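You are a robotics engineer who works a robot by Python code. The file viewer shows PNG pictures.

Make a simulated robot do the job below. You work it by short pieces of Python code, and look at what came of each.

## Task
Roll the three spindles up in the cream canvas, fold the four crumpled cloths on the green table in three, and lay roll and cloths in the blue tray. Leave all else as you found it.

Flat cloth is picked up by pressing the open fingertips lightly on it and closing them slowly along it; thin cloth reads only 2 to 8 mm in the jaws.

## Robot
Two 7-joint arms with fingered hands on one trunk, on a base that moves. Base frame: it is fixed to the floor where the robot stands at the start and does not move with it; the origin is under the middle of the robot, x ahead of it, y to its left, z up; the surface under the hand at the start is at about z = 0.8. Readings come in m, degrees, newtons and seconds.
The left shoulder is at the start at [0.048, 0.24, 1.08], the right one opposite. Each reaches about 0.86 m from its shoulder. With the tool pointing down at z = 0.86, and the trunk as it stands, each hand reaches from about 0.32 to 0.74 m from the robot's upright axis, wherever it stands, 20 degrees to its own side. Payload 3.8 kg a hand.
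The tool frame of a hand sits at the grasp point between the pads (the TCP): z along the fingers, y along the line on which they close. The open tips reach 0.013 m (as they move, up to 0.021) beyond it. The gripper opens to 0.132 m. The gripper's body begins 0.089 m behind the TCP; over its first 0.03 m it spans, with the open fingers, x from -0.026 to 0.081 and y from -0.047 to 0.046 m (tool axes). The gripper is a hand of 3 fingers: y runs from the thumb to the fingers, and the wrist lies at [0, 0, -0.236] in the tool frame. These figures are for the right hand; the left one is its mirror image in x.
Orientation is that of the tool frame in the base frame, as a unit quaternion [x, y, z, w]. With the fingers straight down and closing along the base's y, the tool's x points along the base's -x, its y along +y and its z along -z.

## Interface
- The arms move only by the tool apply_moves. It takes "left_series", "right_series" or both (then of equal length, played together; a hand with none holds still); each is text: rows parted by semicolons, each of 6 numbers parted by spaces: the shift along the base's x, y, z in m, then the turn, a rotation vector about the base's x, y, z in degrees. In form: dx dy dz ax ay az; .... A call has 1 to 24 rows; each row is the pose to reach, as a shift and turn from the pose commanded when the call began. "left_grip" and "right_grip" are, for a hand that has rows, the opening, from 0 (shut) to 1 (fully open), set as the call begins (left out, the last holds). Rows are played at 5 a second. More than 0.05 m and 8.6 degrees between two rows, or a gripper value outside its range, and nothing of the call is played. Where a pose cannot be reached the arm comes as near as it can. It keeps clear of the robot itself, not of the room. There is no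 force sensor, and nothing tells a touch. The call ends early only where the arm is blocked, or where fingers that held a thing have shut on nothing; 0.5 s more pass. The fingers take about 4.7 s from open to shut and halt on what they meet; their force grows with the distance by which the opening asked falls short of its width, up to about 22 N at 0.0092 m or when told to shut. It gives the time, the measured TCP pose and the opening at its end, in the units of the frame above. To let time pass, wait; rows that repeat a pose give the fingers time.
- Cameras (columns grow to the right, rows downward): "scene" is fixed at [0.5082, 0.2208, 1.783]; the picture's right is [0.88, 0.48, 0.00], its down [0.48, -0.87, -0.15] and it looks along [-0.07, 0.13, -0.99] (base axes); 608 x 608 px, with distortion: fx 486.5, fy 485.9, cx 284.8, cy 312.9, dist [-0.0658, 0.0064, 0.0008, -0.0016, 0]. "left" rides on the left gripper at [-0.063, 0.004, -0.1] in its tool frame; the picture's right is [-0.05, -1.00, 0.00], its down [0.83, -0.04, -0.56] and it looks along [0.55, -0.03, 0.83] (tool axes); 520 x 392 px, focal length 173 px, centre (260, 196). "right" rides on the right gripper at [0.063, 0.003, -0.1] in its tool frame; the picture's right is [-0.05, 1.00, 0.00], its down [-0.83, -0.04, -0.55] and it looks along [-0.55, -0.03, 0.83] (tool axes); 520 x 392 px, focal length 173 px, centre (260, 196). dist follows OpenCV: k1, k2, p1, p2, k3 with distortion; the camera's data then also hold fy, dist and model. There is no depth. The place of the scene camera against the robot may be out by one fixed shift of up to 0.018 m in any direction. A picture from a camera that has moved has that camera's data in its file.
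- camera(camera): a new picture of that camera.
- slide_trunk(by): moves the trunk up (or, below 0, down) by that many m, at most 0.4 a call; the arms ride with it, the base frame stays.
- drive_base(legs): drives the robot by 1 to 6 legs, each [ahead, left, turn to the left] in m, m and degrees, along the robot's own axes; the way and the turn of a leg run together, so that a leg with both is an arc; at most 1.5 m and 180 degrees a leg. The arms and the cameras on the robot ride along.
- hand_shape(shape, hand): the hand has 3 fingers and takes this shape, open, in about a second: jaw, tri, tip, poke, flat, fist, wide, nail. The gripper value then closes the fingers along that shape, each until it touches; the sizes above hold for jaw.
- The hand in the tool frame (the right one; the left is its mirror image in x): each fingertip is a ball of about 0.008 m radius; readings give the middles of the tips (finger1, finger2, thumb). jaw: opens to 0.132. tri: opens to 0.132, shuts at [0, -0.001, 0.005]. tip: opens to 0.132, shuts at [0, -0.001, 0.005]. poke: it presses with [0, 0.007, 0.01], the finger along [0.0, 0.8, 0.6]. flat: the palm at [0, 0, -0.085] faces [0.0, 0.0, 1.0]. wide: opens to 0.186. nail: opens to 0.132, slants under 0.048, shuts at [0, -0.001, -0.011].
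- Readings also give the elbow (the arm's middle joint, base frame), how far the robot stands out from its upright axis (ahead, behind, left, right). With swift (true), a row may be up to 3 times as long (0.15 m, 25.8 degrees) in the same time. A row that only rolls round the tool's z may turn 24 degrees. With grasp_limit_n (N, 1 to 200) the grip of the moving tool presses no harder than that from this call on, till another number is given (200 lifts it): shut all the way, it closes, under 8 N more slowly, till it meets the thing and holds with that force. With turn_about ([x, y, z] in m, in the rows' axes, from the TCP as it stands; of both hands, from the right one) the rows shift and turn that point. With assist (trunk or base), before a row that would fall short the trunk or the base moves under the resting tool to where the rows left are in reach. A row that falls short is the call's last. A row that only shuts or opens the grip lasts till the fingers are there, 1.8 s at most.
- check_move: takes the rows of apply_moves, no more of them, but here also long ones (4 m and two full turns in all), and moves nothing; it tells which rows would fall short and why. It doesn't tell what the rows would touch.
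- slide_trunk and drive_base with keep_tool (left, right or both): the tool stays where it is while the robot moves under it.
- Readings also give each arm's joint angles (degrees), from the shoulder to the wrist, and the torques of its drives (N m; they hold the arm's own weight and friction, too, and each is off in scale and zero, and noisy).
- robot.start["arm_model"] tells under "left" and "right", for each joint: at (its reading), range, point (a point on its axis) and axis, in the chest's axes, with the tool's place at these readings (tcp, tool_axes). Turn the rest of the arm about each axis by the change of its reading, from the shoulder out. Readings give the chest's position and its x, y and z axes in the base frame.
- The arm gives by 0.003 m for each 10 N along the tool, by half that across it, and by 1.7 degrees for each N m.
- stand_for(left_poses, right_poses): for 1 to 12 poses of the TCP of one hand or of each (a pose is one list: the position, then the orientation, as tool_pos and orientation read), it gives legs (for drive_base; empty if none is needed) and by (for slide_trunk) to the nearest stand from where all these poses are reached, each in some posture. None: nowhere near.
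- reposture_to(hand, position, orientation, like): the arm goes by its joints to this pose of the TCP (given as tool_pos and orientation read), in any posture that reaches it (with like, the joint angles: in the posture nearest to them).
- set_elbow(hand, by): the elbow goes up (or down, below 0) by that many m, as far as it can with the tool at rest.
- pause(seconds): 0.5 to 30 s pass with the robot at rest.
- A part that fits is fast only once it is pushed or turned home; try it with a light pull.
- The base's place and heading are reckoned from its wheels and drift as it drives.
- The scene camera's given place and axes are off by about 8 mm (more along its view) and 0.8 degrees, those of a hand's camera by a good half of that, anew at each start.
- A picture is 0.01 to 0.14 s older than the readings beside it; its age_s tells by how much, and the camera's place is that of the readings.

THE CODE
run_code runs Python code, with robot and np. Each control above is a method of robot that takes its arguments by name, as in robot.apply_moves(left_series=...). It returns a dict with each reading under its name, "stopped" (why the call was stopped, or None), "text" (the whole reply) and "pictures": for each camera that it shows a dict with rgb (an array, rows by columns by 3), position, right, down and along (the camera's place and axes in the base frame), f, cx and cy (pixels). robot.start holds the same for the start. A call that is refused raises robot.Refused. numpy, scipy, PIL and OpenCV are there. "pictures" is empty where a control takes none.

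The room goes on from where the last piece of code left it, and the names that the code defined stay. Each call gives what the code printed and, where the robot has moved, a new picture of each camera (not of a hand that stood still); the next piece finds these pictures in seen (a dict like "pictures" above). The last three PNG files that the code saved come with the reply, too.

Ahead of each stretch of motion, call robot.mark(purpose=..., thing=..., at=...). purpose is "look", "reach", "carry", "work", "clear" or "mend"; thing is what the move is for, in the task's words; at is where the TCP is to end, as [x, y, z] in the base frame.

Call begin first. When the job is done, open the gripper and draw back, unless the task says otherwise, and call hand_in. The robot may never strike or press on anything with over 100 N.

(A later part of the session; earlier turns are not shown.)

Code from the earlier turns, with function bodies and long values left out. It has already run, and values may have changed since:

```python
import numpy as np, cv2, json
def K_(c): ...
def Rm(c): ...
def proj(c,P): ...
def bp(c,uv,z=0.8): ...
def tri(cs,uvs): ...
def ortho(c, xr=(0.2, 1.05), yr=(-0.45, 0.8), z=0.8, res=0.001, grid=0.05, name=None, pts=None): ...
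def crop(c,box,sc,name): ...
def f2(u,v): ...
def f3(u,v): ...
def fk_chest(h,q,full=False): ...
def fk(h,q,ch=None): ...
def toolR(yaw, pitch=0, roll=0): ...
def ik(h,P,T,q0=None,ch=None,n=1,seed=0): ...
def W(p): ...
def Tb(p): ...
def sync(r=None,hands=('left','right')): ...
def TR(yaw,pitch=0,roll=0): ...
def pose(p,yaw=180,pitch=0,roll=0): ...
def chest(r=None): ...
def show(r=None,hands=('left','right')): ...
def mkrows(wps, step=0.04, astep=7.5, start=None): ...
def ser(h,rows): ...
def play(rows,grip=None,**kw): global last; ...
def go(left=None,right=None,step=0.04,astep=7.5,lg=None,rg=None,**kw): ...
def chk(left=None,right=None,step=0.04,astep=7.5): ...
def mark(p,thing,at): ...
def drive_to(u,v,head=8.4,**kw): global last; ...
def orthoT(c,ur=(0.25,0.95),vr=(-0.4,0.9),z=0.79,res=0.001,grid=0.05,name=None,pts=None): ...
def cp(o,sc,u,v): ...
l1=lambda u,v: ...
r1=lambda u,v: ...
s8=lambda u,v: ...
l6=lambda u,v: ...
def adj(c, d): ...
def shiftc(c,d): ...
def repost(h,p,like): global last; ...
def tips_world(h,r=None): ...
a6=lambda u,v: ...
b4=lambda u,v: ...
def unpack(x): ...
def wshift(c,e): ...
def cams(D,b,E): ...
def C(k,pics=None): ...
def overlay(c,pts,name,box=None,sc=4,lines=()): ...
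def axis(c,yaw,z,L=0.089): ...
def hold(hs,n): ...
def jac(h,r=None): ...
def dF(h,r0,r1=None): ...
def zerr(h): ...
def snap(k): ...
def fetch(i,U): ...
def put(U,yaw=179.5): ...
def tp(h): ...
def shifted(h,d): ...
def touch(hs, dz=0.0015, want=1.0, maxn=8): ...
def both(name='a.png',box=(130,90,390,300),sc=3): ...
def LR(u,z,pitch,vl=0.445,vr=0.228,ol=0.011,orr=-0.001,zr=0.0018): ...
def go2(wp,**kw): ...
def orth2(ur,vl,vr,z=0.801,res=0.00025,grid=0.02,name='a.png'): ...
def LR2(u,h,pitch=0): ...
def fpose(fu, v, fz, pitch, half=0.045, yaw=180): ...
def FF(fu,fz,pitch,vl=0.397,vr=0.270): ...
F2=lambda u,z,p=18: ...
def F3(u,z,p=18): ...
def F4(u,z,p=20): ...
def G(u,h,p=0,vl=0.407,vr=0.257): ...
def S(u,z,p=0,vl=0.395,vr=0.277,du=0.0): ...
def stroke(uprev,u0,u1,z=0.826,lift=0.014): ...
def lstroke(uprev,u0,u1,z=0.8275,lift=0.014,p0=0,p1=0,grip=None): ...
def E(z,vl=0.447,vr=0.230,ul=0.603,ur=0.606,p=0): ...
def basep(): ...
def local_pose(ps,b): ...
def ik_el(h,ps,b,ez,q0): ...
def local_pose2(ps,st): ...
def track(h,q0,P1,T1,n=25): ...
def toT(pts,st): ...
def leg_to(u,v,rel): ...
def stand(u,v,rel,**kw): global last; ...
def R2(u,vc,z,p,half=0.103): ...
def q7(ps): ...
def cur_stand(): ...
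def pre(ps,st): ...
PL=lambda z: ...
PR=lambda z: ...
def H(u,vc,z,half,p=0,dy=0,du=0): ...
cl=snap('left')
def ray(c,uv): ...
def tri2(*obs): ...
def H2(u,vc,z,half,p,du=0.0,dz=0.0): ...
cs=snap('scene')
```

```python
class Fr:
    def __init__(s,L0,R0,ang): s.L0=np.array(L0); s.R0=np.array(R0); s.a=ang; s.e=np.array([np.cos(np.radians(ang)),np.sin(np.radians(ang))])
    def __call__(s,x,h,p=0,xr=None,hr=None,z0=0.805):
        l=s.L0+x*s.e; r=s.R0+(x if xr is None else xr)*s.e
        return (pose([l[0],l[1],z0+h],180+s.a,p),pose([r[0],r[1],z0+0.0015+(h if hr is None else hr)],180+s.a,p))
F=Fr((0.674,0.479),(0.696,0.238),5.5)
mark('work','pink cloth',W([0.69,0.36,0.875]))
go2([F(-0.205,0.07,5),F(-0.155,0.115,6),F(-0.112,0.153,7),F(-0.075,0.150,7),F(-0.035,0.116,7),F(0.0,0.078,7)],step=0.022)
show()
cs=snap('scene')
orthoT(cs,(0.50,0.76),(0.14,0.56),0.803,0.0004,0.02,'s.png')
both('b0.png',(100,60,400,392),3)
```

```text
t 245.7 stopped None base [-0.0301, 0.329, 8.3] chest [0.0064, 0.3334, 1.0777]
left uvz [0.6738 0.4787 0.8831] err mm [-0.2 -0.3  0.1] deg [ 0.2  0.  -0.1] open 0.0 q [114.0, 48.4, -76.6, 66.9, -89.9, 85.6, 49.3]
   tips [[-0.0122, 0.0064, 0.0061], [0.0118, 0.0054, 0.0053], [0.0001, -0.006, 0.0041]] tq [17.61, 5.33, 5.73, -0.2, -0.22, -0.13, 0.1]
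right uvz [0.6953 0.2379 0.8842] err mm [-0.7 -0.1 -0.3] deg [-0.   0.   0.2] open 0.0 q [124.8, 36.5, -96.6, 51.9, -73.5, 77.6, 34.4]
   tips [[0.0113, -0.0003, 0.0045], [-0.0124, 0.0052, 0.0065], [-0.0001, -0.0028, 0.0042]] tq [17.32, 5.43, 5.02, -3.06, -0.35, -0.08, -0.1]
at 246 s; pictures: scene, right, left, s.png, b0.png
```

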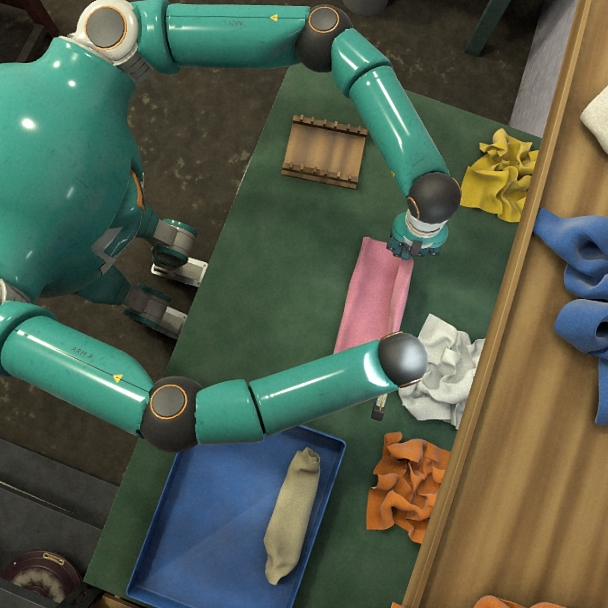

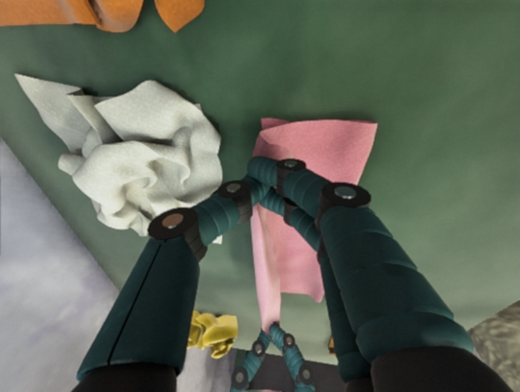

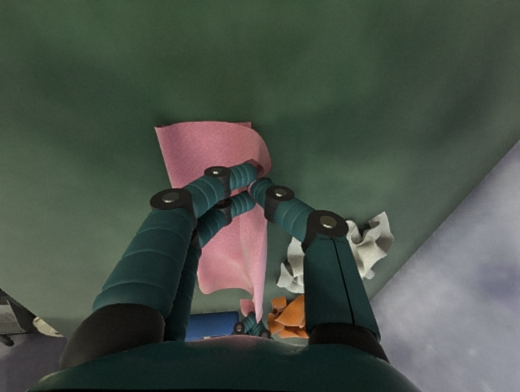

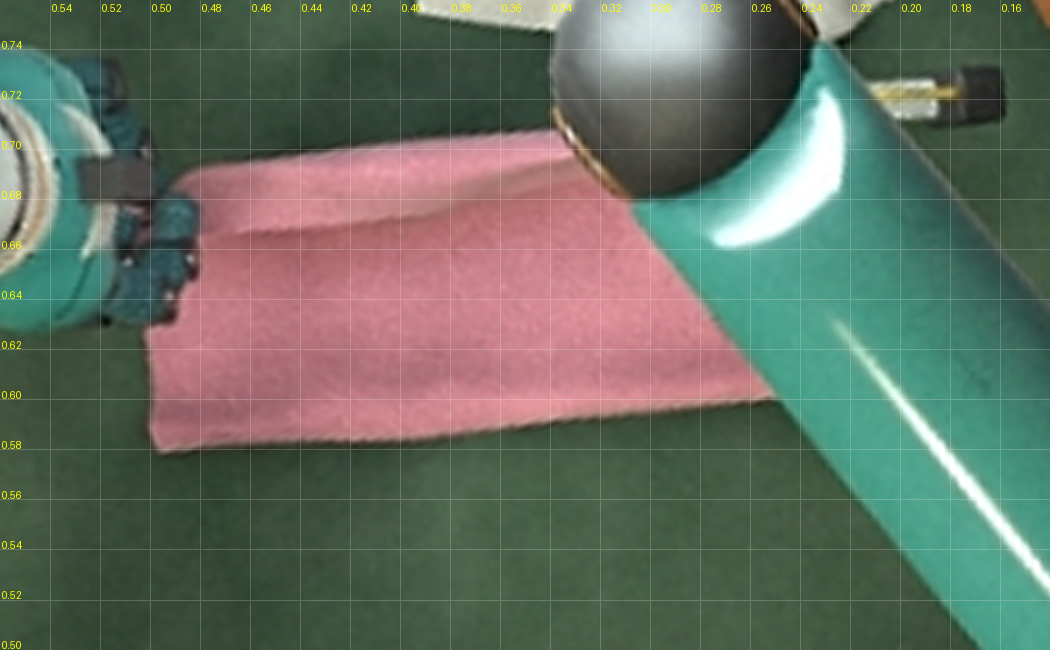

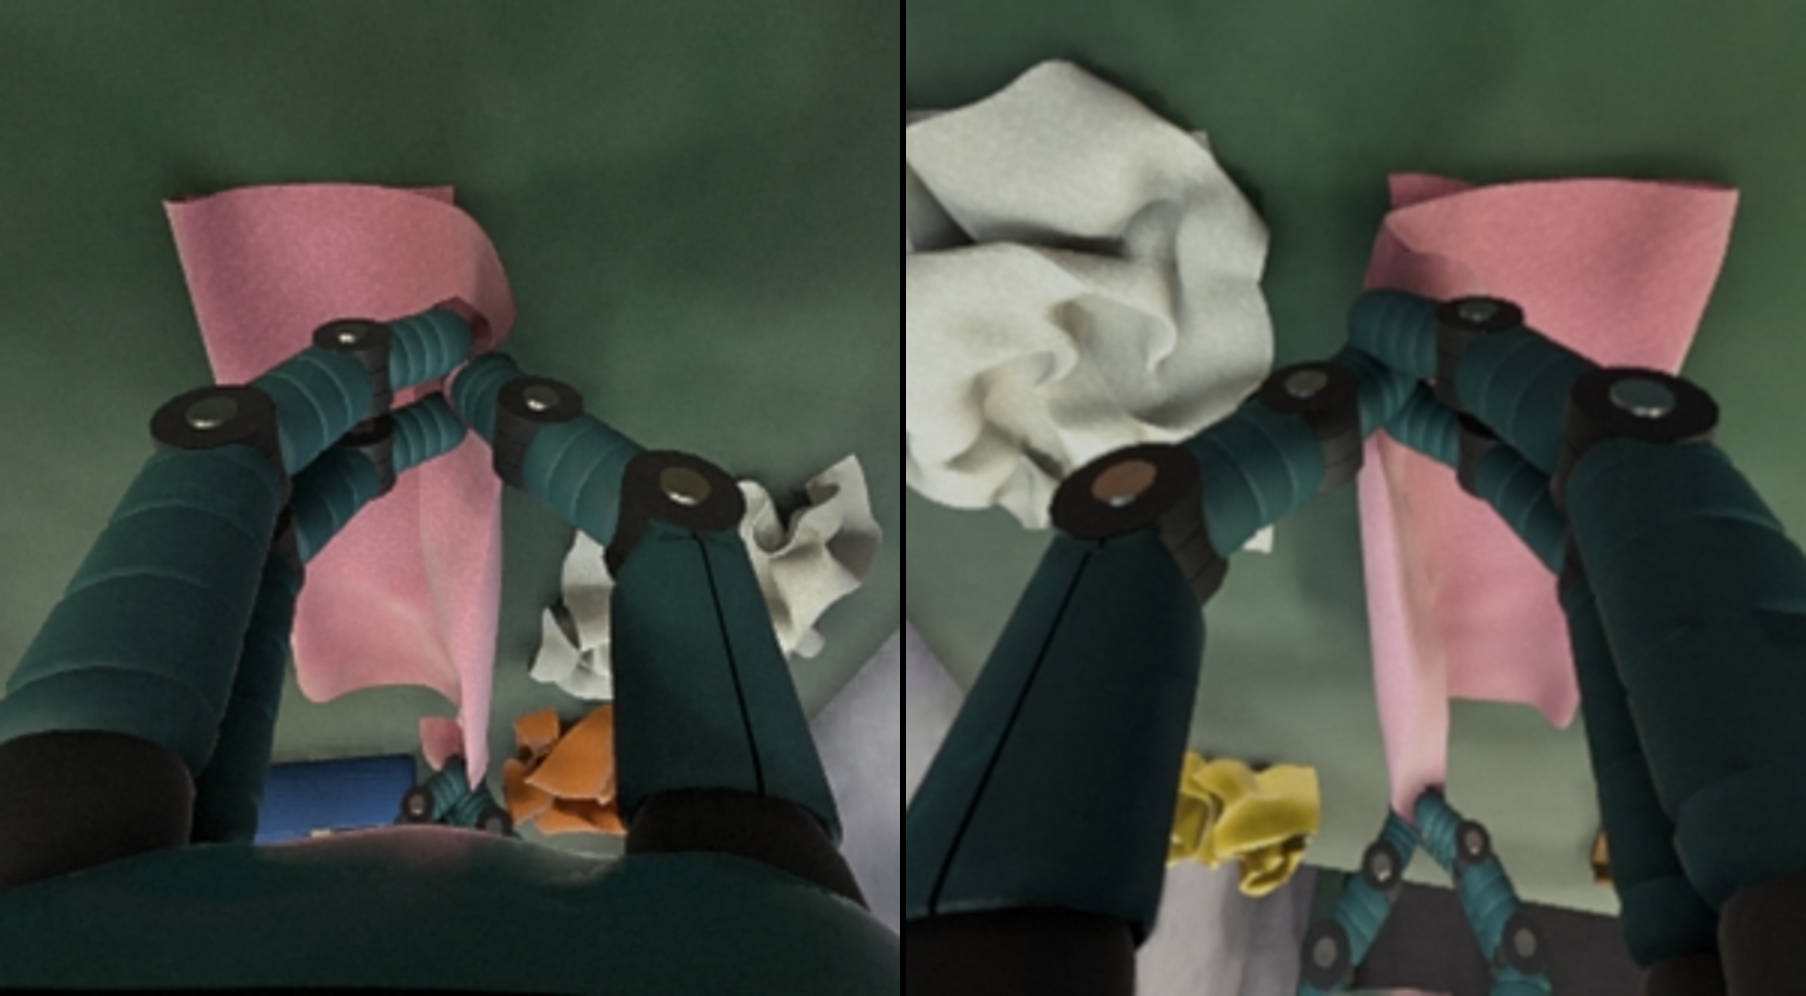

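```python
orth2((0.56,0.73),(0.42,0.54),(0.18,0.30),0.803,0.00022,0.01,'o.png')
```

```text
at 246 s; pictures: o.png
```

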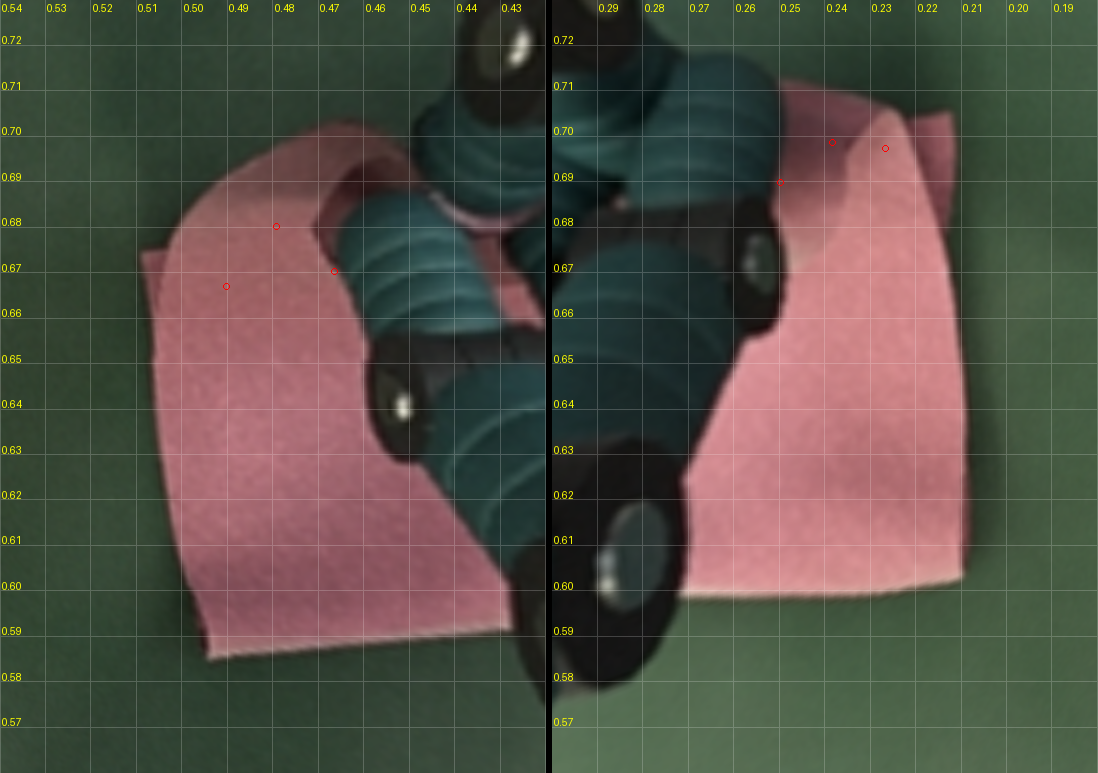

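```python
mark('work','pink cloth',W([0.628,0.353,0.825]))
go2([F(0.003,0.063,6),F(-0.02,0.050,3),F(-0.044,0.036,0),F(-0.055,0.024,-2)],step=0.013)
show()
cs=snap('scene')
orthoT(cs,(0.50,0.76),(0.14,0.56),0.803,0.0004,0.02,'s.png')
both('b0.png',(130,80,400,392),3)
orth2((0.56,0.73),(0.42,0.54),(0.18,0.30),0.805,0.00022,0.01,'o.png')
```

```text
t 247.8 stopped None base [-0.0301, 0.329, 8.3] chest [0.0062, 0.3334, 1.0779]
left uvz [0.6184 0.4735 0.8292] err mm [-0.8 -0.2  0.2] deg [-0.1  0.1 -0.1] open 0.0 q [108.7, 49.3, -77.0, 73.3, -86.2, 87.2, 53.3]
   tips [[-0.0122, 0.0064, 0.0061], [0.0118, 0.0054, 0.0053], [0.0001, -0.006, 0.0041]] tq [16.8, 5.12, 5.94, -0.62, -0.02, 0.15, 0.02]
right uvz [0.6405 0.2318 0.8315] err mm [-0.7 -0.9  1. ] deg [-0.1 -0.1  0. ] open 0.0 q [121.5, 39.5, -98.9, 61.0, -69.5, 77.6, 38.1]
   tips [[0.0113, -0.0003, 0.0045], [-0.0124, 0.0052, 0.0046], [-0.0001, -0.0028, 0.0042]] tq [15.97, 4.71, 5.68, -3.7, -0.3, 0.28, -0.03]
at 248 s; pictures: scene, right, left, s.png, b0.png, o.png
```

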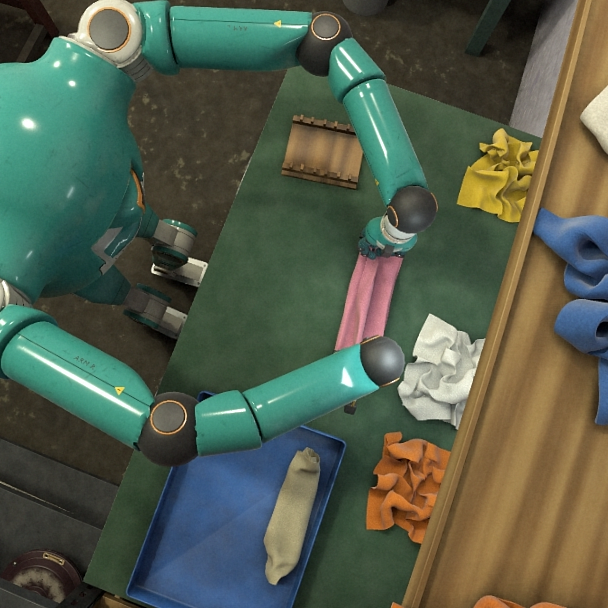

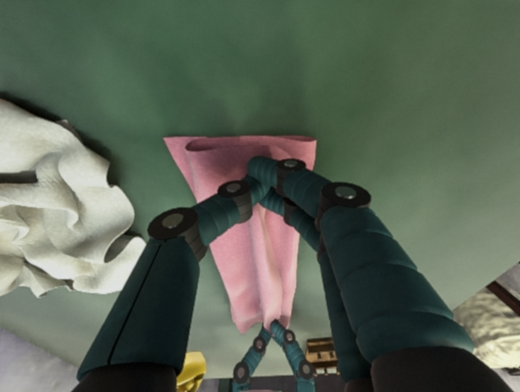

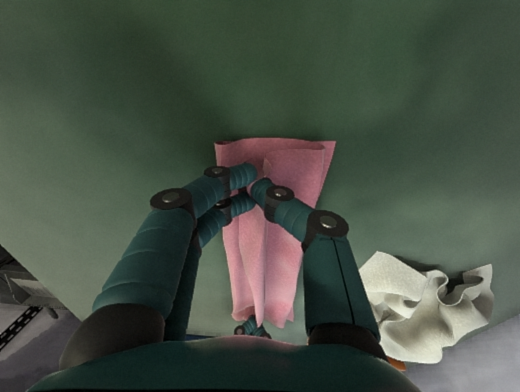

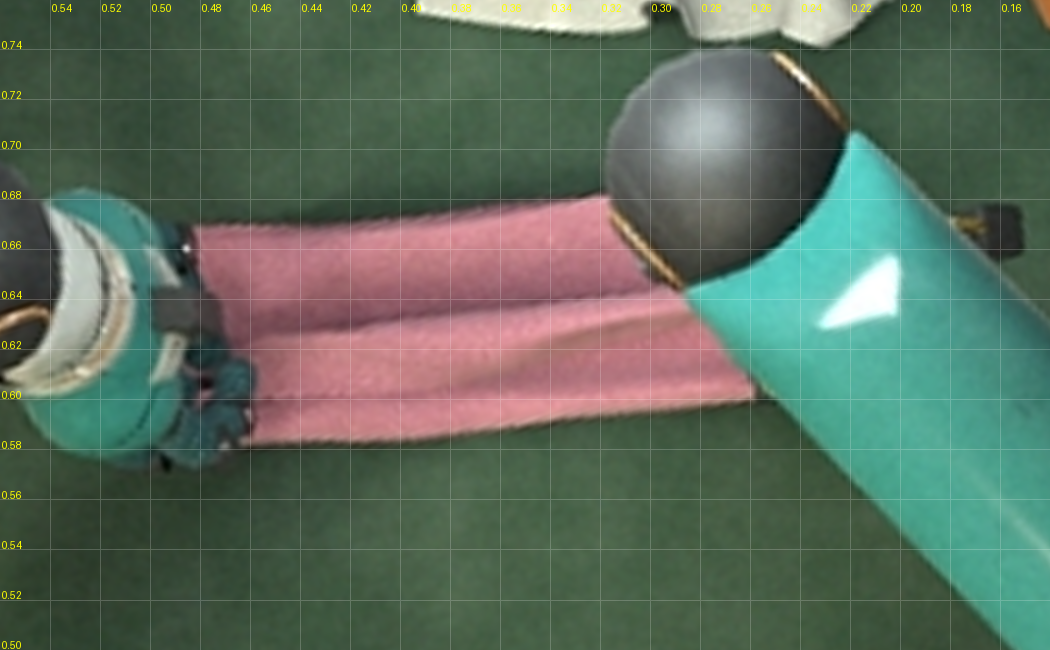

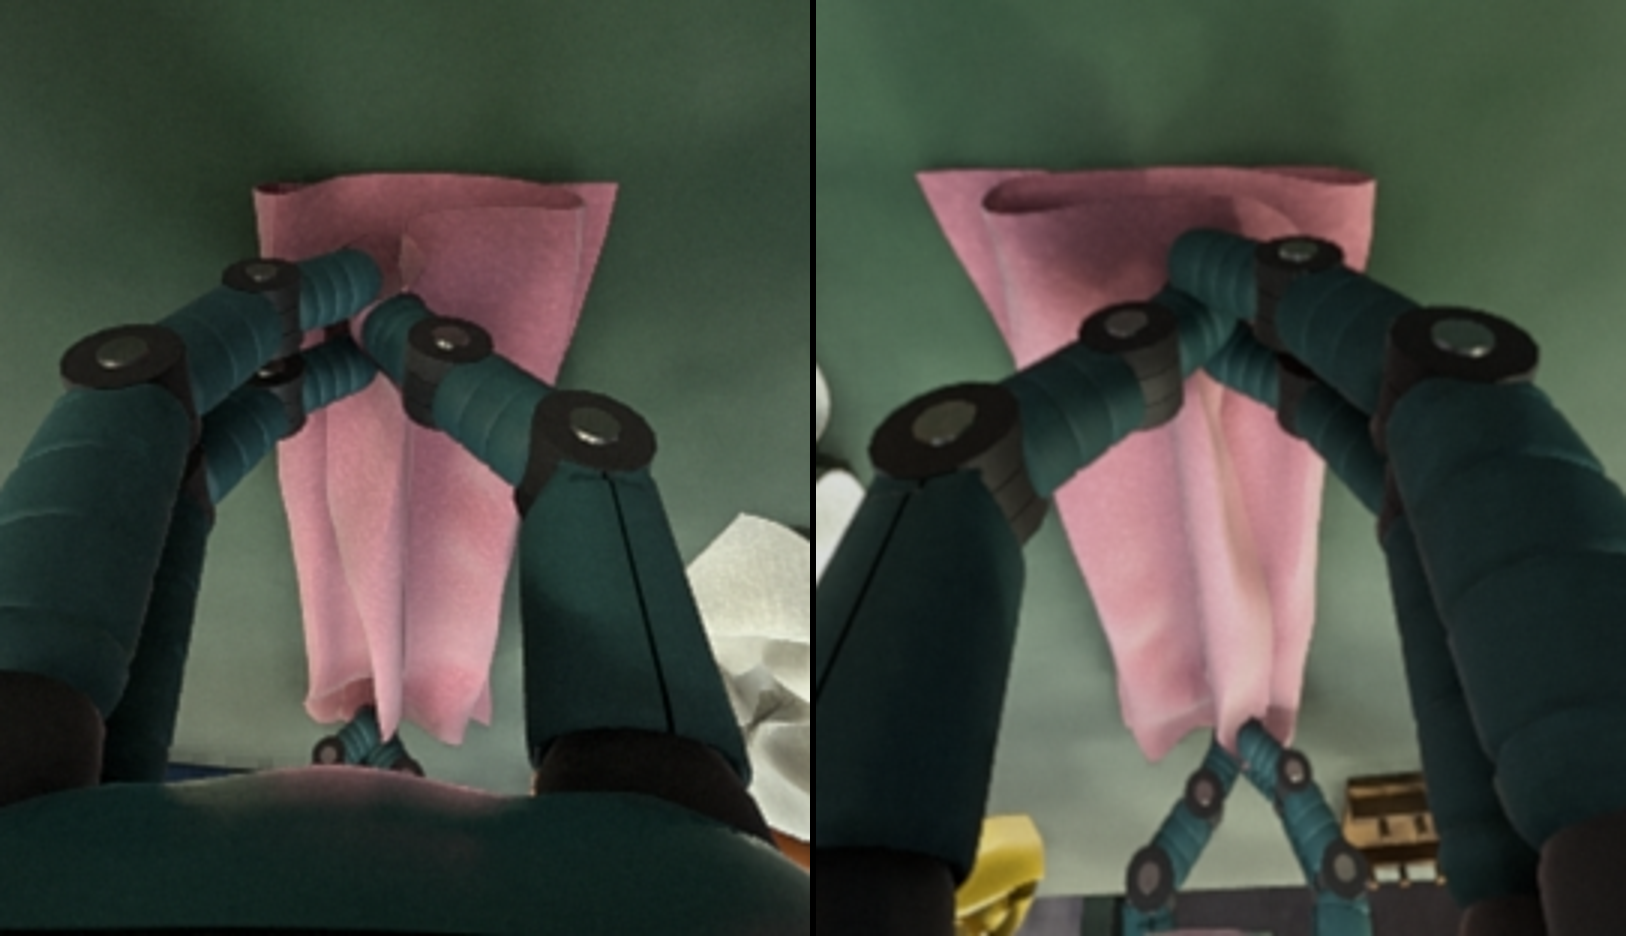

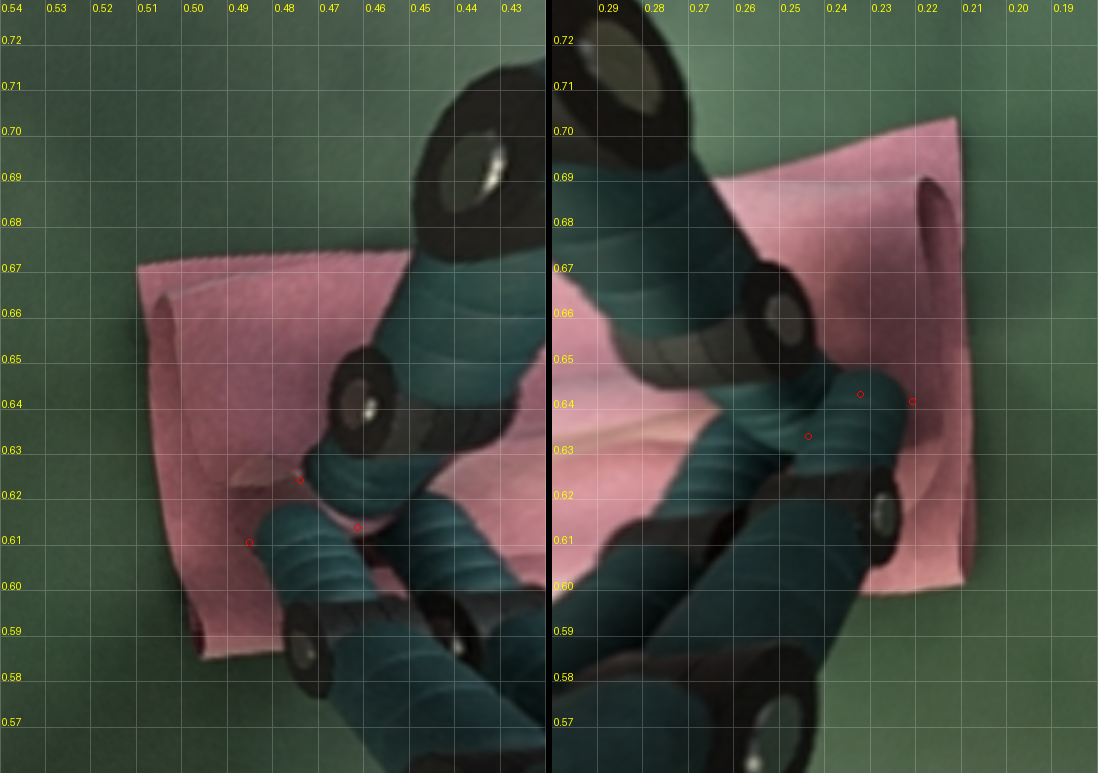

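```python
go2([F(-0.057,0.0105,0)],step=0.005)
print(zerr('left'),zerr('right'))
n=7
seq=[F(-0.057-0.016*(i+1)/n,0.0105,0,xr=-0.057-0.021*(i+1)/n) for i in range(n)]
play({'left':[a for a,b in seq],'right':[b for a,b in seq]},{'left':0.235,'right':0.275})
show(); print(zerr('left'),zerr('right'))
both('b0.png',(150,100,380,360),4)
orth2((0.56,0.73),(0.42,0.54),(0.18,0.30),0.805,0.00022,0.01,'o.png')
cs=snap('scene')
orthoT(cs,(0.54,0.74),(0.14,0.56),0.803,0.0004,0.02,'s.png')
```

```text
1.2999999999999678 1.3000000000000789
t 250.8 stopped None base [-0.0301, 0.329, 8.3] chest [0.0064, 0.3334, 1.0775]
left uvz [0.6011 0.4718 0.816 ] err mm [-0.3 -0.2  0.5] deg [ 0.1  0.2 -0.1] open 0.0303 q [108.0, 52.1, -79.1, 81.3, -87.6, 83.5, 58.3]
   tips [[-0.0114, 0.023, 0.0046], [0.0122, 0.0231, 0.0045], [0.0002, -0.0239, 0.0039]] tq [16.59, 4.91, 6.38, -0.33, 0.03, 0.06, 0.01]
right uvz [0.6177 0.2303 0.8174] err mm [-0.7 -0.2  0.4] deg [ 0.2 -0.2  0.1] open 0.027 q [121.6, 44.1, -100.1, 73.1, -72.9, 72.3, 45.3]
   tips [[0.0125, 0.0178, 0.0034], [-0.0118, 0.0191, 0.0041], [-0.0004, -0.0171, 0.0019]] tq [15.84, 4.43, 6.08, -3.05, -0.09, 0.13, -0.12]
0.49999999999994493 0.40000000000006697
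at 251 s; pictures: scene, right, left, b0.png, o.png, s.png
```

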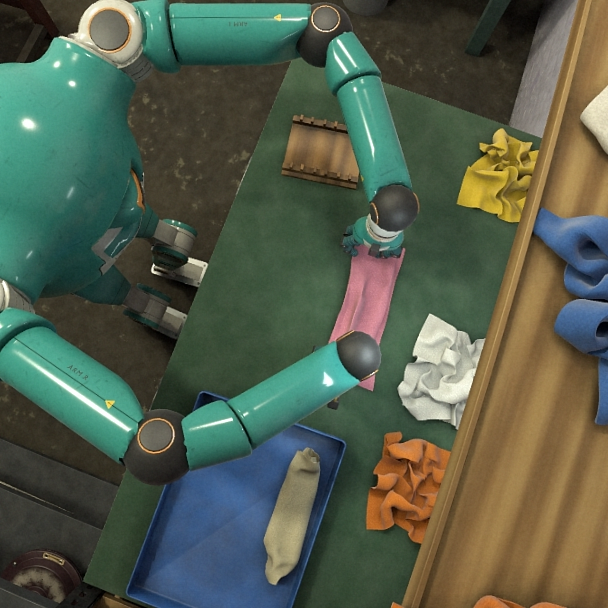

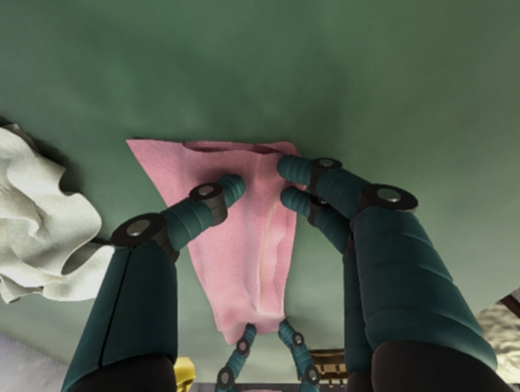

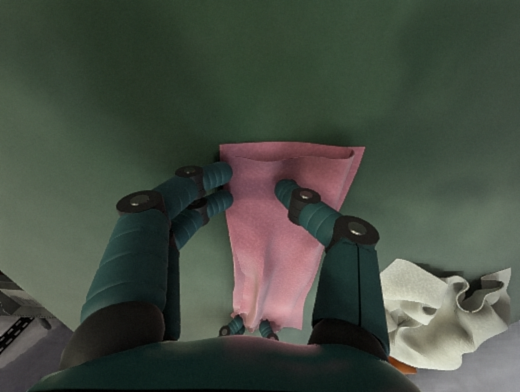

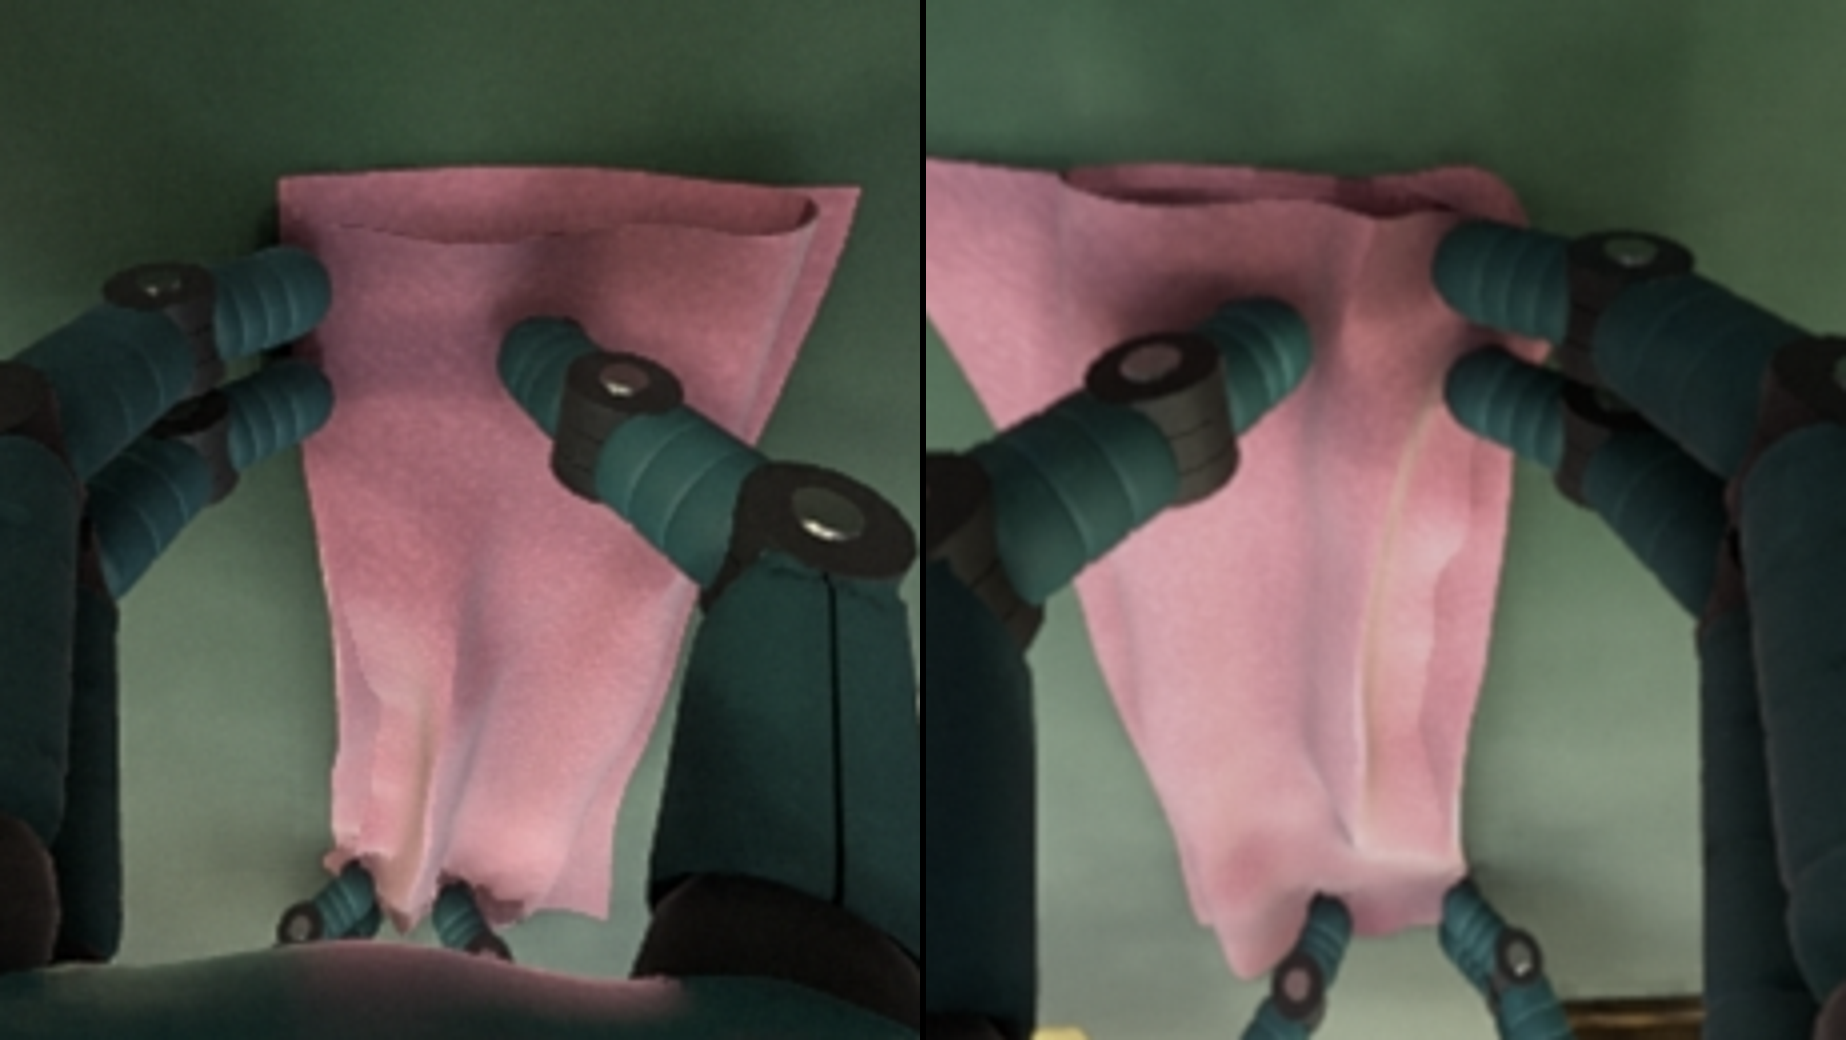

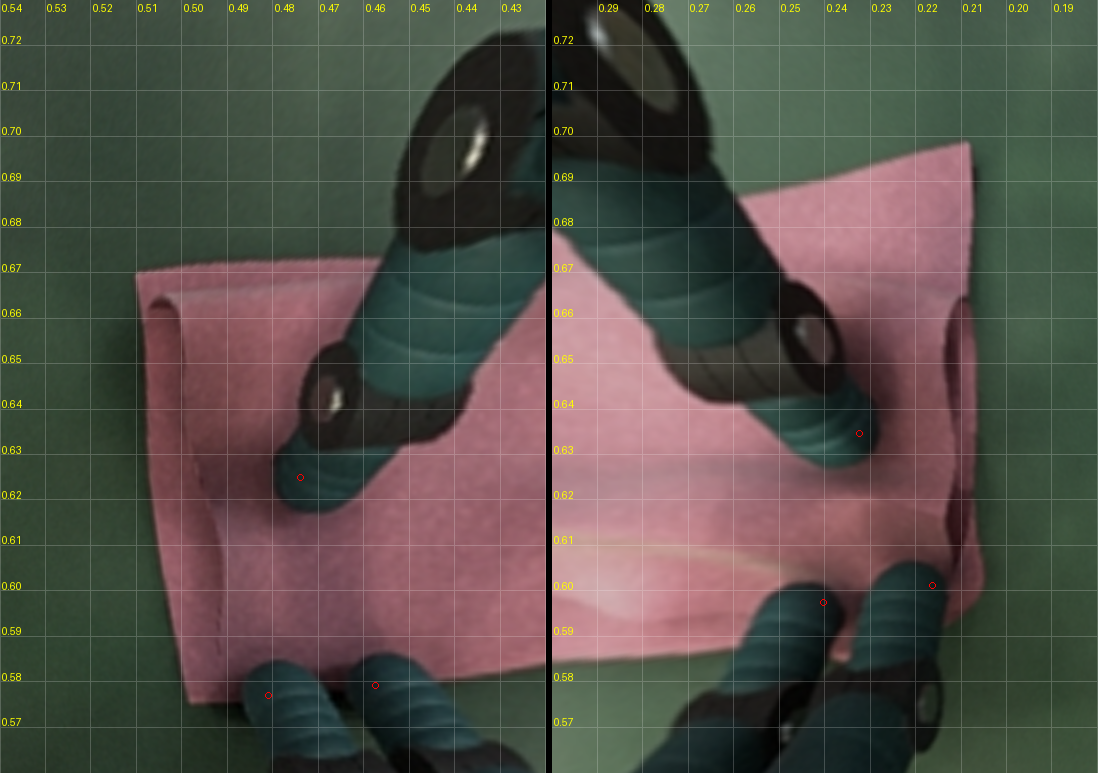

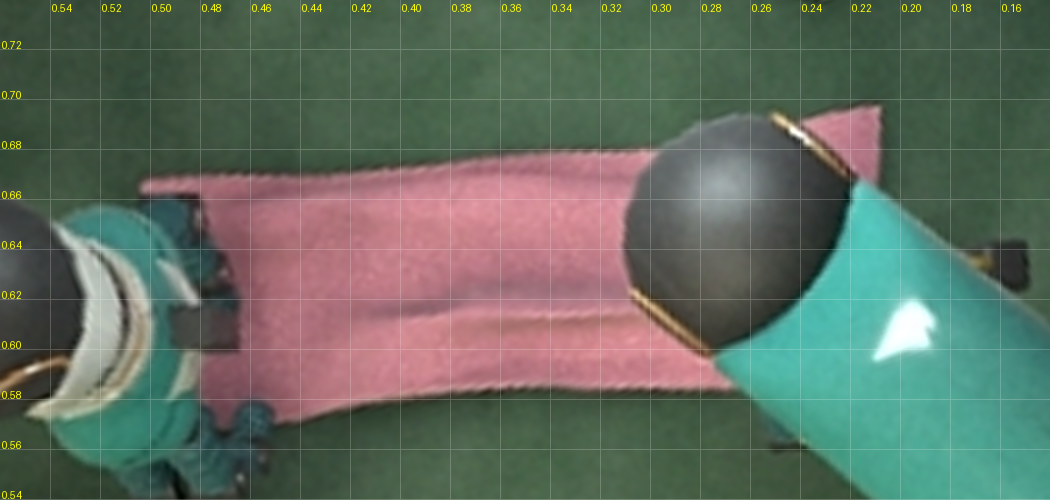

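```python
r=robot.camera(camera='right'); print({k:v for k,v in r.items() if k not in ('pictures','text')})
orth2((0.56,0.73),(0.42,0.54),(0.18,0.30),0.805,0.00022,0.01,'o.png')
```

```text
{'stopped': None, 'taken': ''}
at 251 s; pictures: o.png
```

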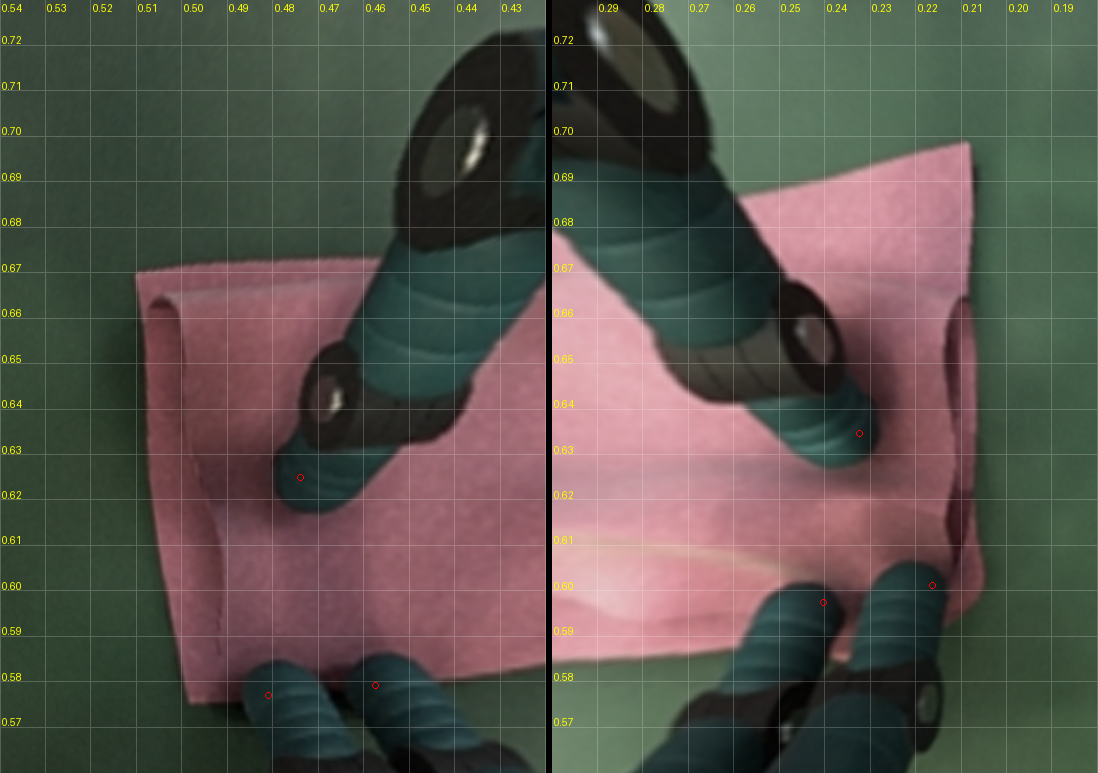

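```python
mark('mend','pink cloth',W([0.64,0.232,0.817]))
go(right=[F(-0.074,0.0098,0)[1],F(-0.055,0.0098,0)[1]],step=0.005)
show(); print(zerr('right'))
both('b0.png',(150,100,380,360),4)
orth2((0.56,0.73),(0.42,0.54),(0.18,0.30),0.805,0.00022,0.01,'o.png')
```

```text
t 252.4 stopped None base [-0.0301, 0.329, 8.3] chest [0.0062, 0.3334, 1.0775]
left uvz [0.6011 0.4718 0.8161] err mm [-0.3 -0.2  0.6] deg [ 0.1  0.2 -0.3] open 0.0311 q [108.0, 52.1, -79.1, 81.2, -87.6, 83.5, 58.3]
   tips [[-0.0114, 0.023, 0.0046], [0.0122, 0.0231, 0.0045], [0.0002, -0.0239, 0.0039]] tq [16.4, 4.72, 6.35, -0.26, -0.01, -0.03, 0.06]
right uvz [0.6397 0.2325 0.8169] err mm [-1.5 -0.2  0.6] deg [ 0.1 -0.1  0.1] open 0.0244 q [120.6, 40.5, -99.2, 64.5, -71.9, 74.1, 40.5]
   tips [[0.0117, 0.0201, 0.0047], [-0.0114, 0.0204, 0.0041], [0.0005, -0.0198, 0.0043]] tq [15.73, 4.31, 5.5, -2.84, -0.3, -0.14, -0.08]
0.5999999999999339
at 252 s; pictures: scene, right, b0.png, o.png
```

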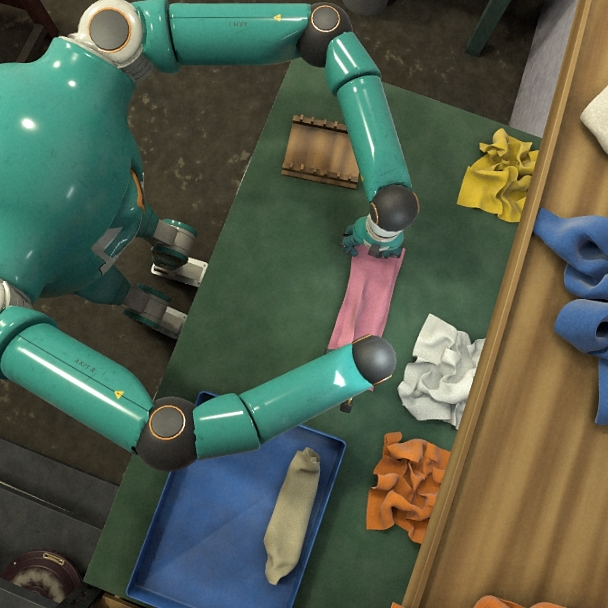

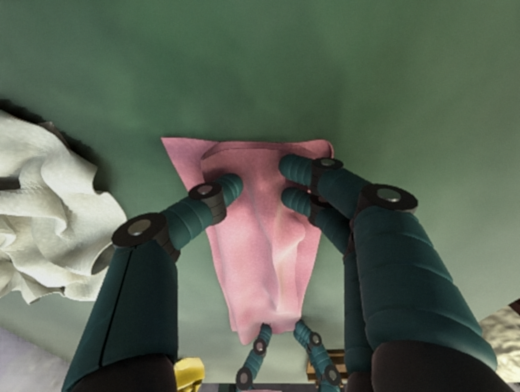

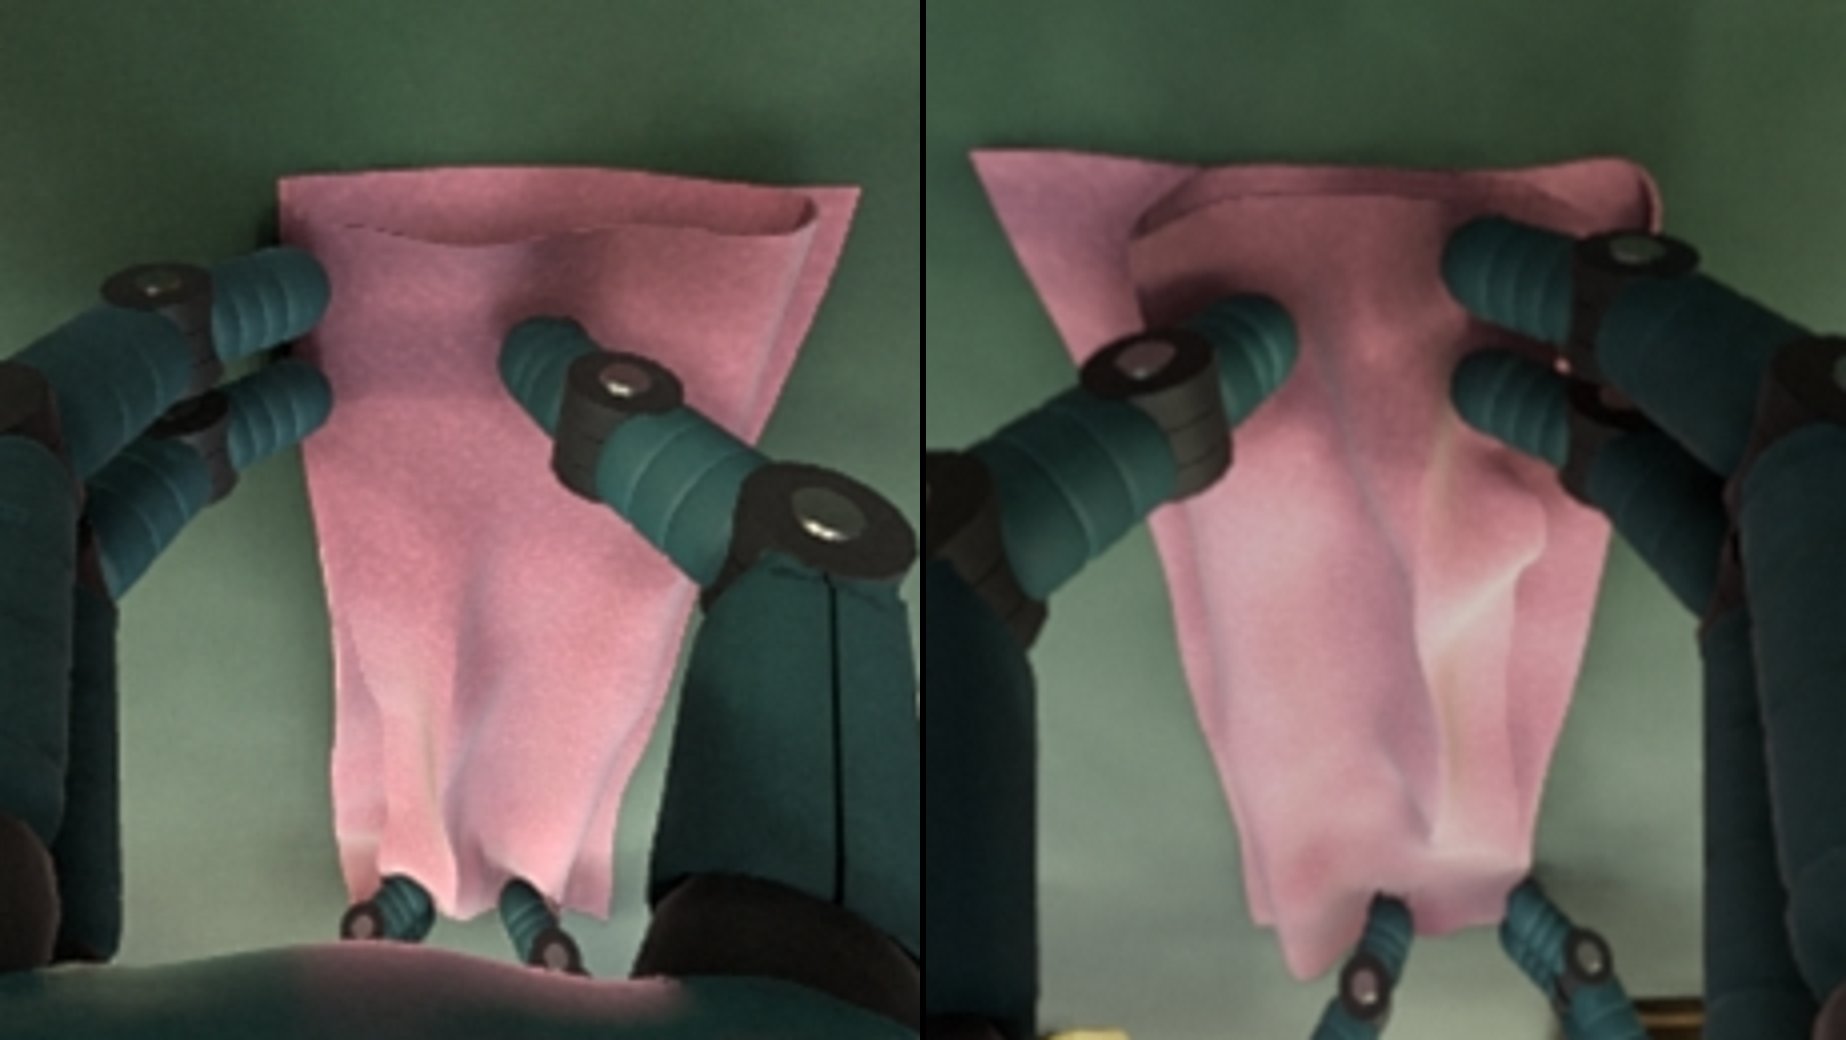

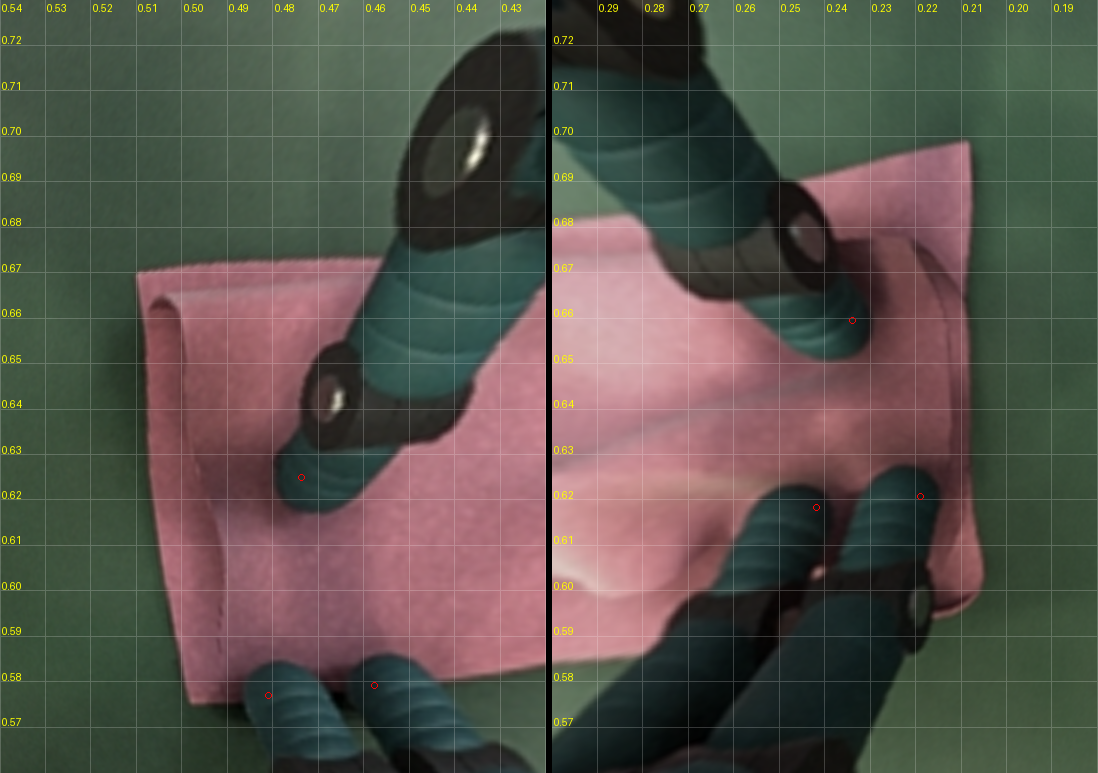

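```python
mark('reach','pink cloth',W([0.603,0.35,0.816]))
seq=[F(-0.073,0.016,0,xr=-0.055),F(-0.074,0.022,1,xr=-0.060),F(-0.077,0.024,2,xr=-0.072),F(-0.079,0.023,2.5,xr=-0.083),F(-0.079,0.019,2.5,xr=-0.0855),F(-0.079,0.014,2.5,xr=-0.0855),F(-0.079,0.009,2.5,xr=-0.0855)]
play({'left':[a for a,b in seq],'right':[b for a,b in seq]},{'left':0.28,'right':0.32})
show(); print(zerr('left'),zerr('right'))
both('b0.png',(150,100,380,360),4)
orth2((0.55,0.72),(0.42,0.54),(0.18,0.30),0.805,0.00022,0.01,'o.png')
```

```text
t 254.3 stopped None base [-0.0301, 0.329, 8.3] chest [0.0061, 0.3333, 1.0776]
left uvz [0.5952 0.4714 0.8148] err mm [-0.2 -0.   0.8] deg [-0.1 -0.1 -0.3] open 0.037 q [107.4, 54.1, -79.0, 86.4, -90.2, 81.4, 61.7]
   tips [[-0.0124, 0.0259, 0.0046], [0.0124, 0.0251, 0.0052], [-0.0001, -0.0265, 0.0037]] tq [14.96, 4.58, 6.17, 0.26, 0.02, -0.13, 0.0]
right uvz [0.61   0.2295 0.8167] err mm [-0.9 -0.3  1.2] deg [0.3 0.1 0. ] open 0.0422 q [122.0, 46.3, -100.4, 78.7, -75.8, 69.8, 49.4]
   tips [[0.0126, 0.0289, 0.0049], [-0.0129, 0.0291, 0.0047], [-0.0001, -0.0299, 0.0038]] tq [14.55, 3.43, 6.12, -2.67, -0.15, -0.05, -0.15]
0.7999999999999119 1.1999999999999789
at 254 s; pictures: scene, right, left, b0.png, o.png
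```

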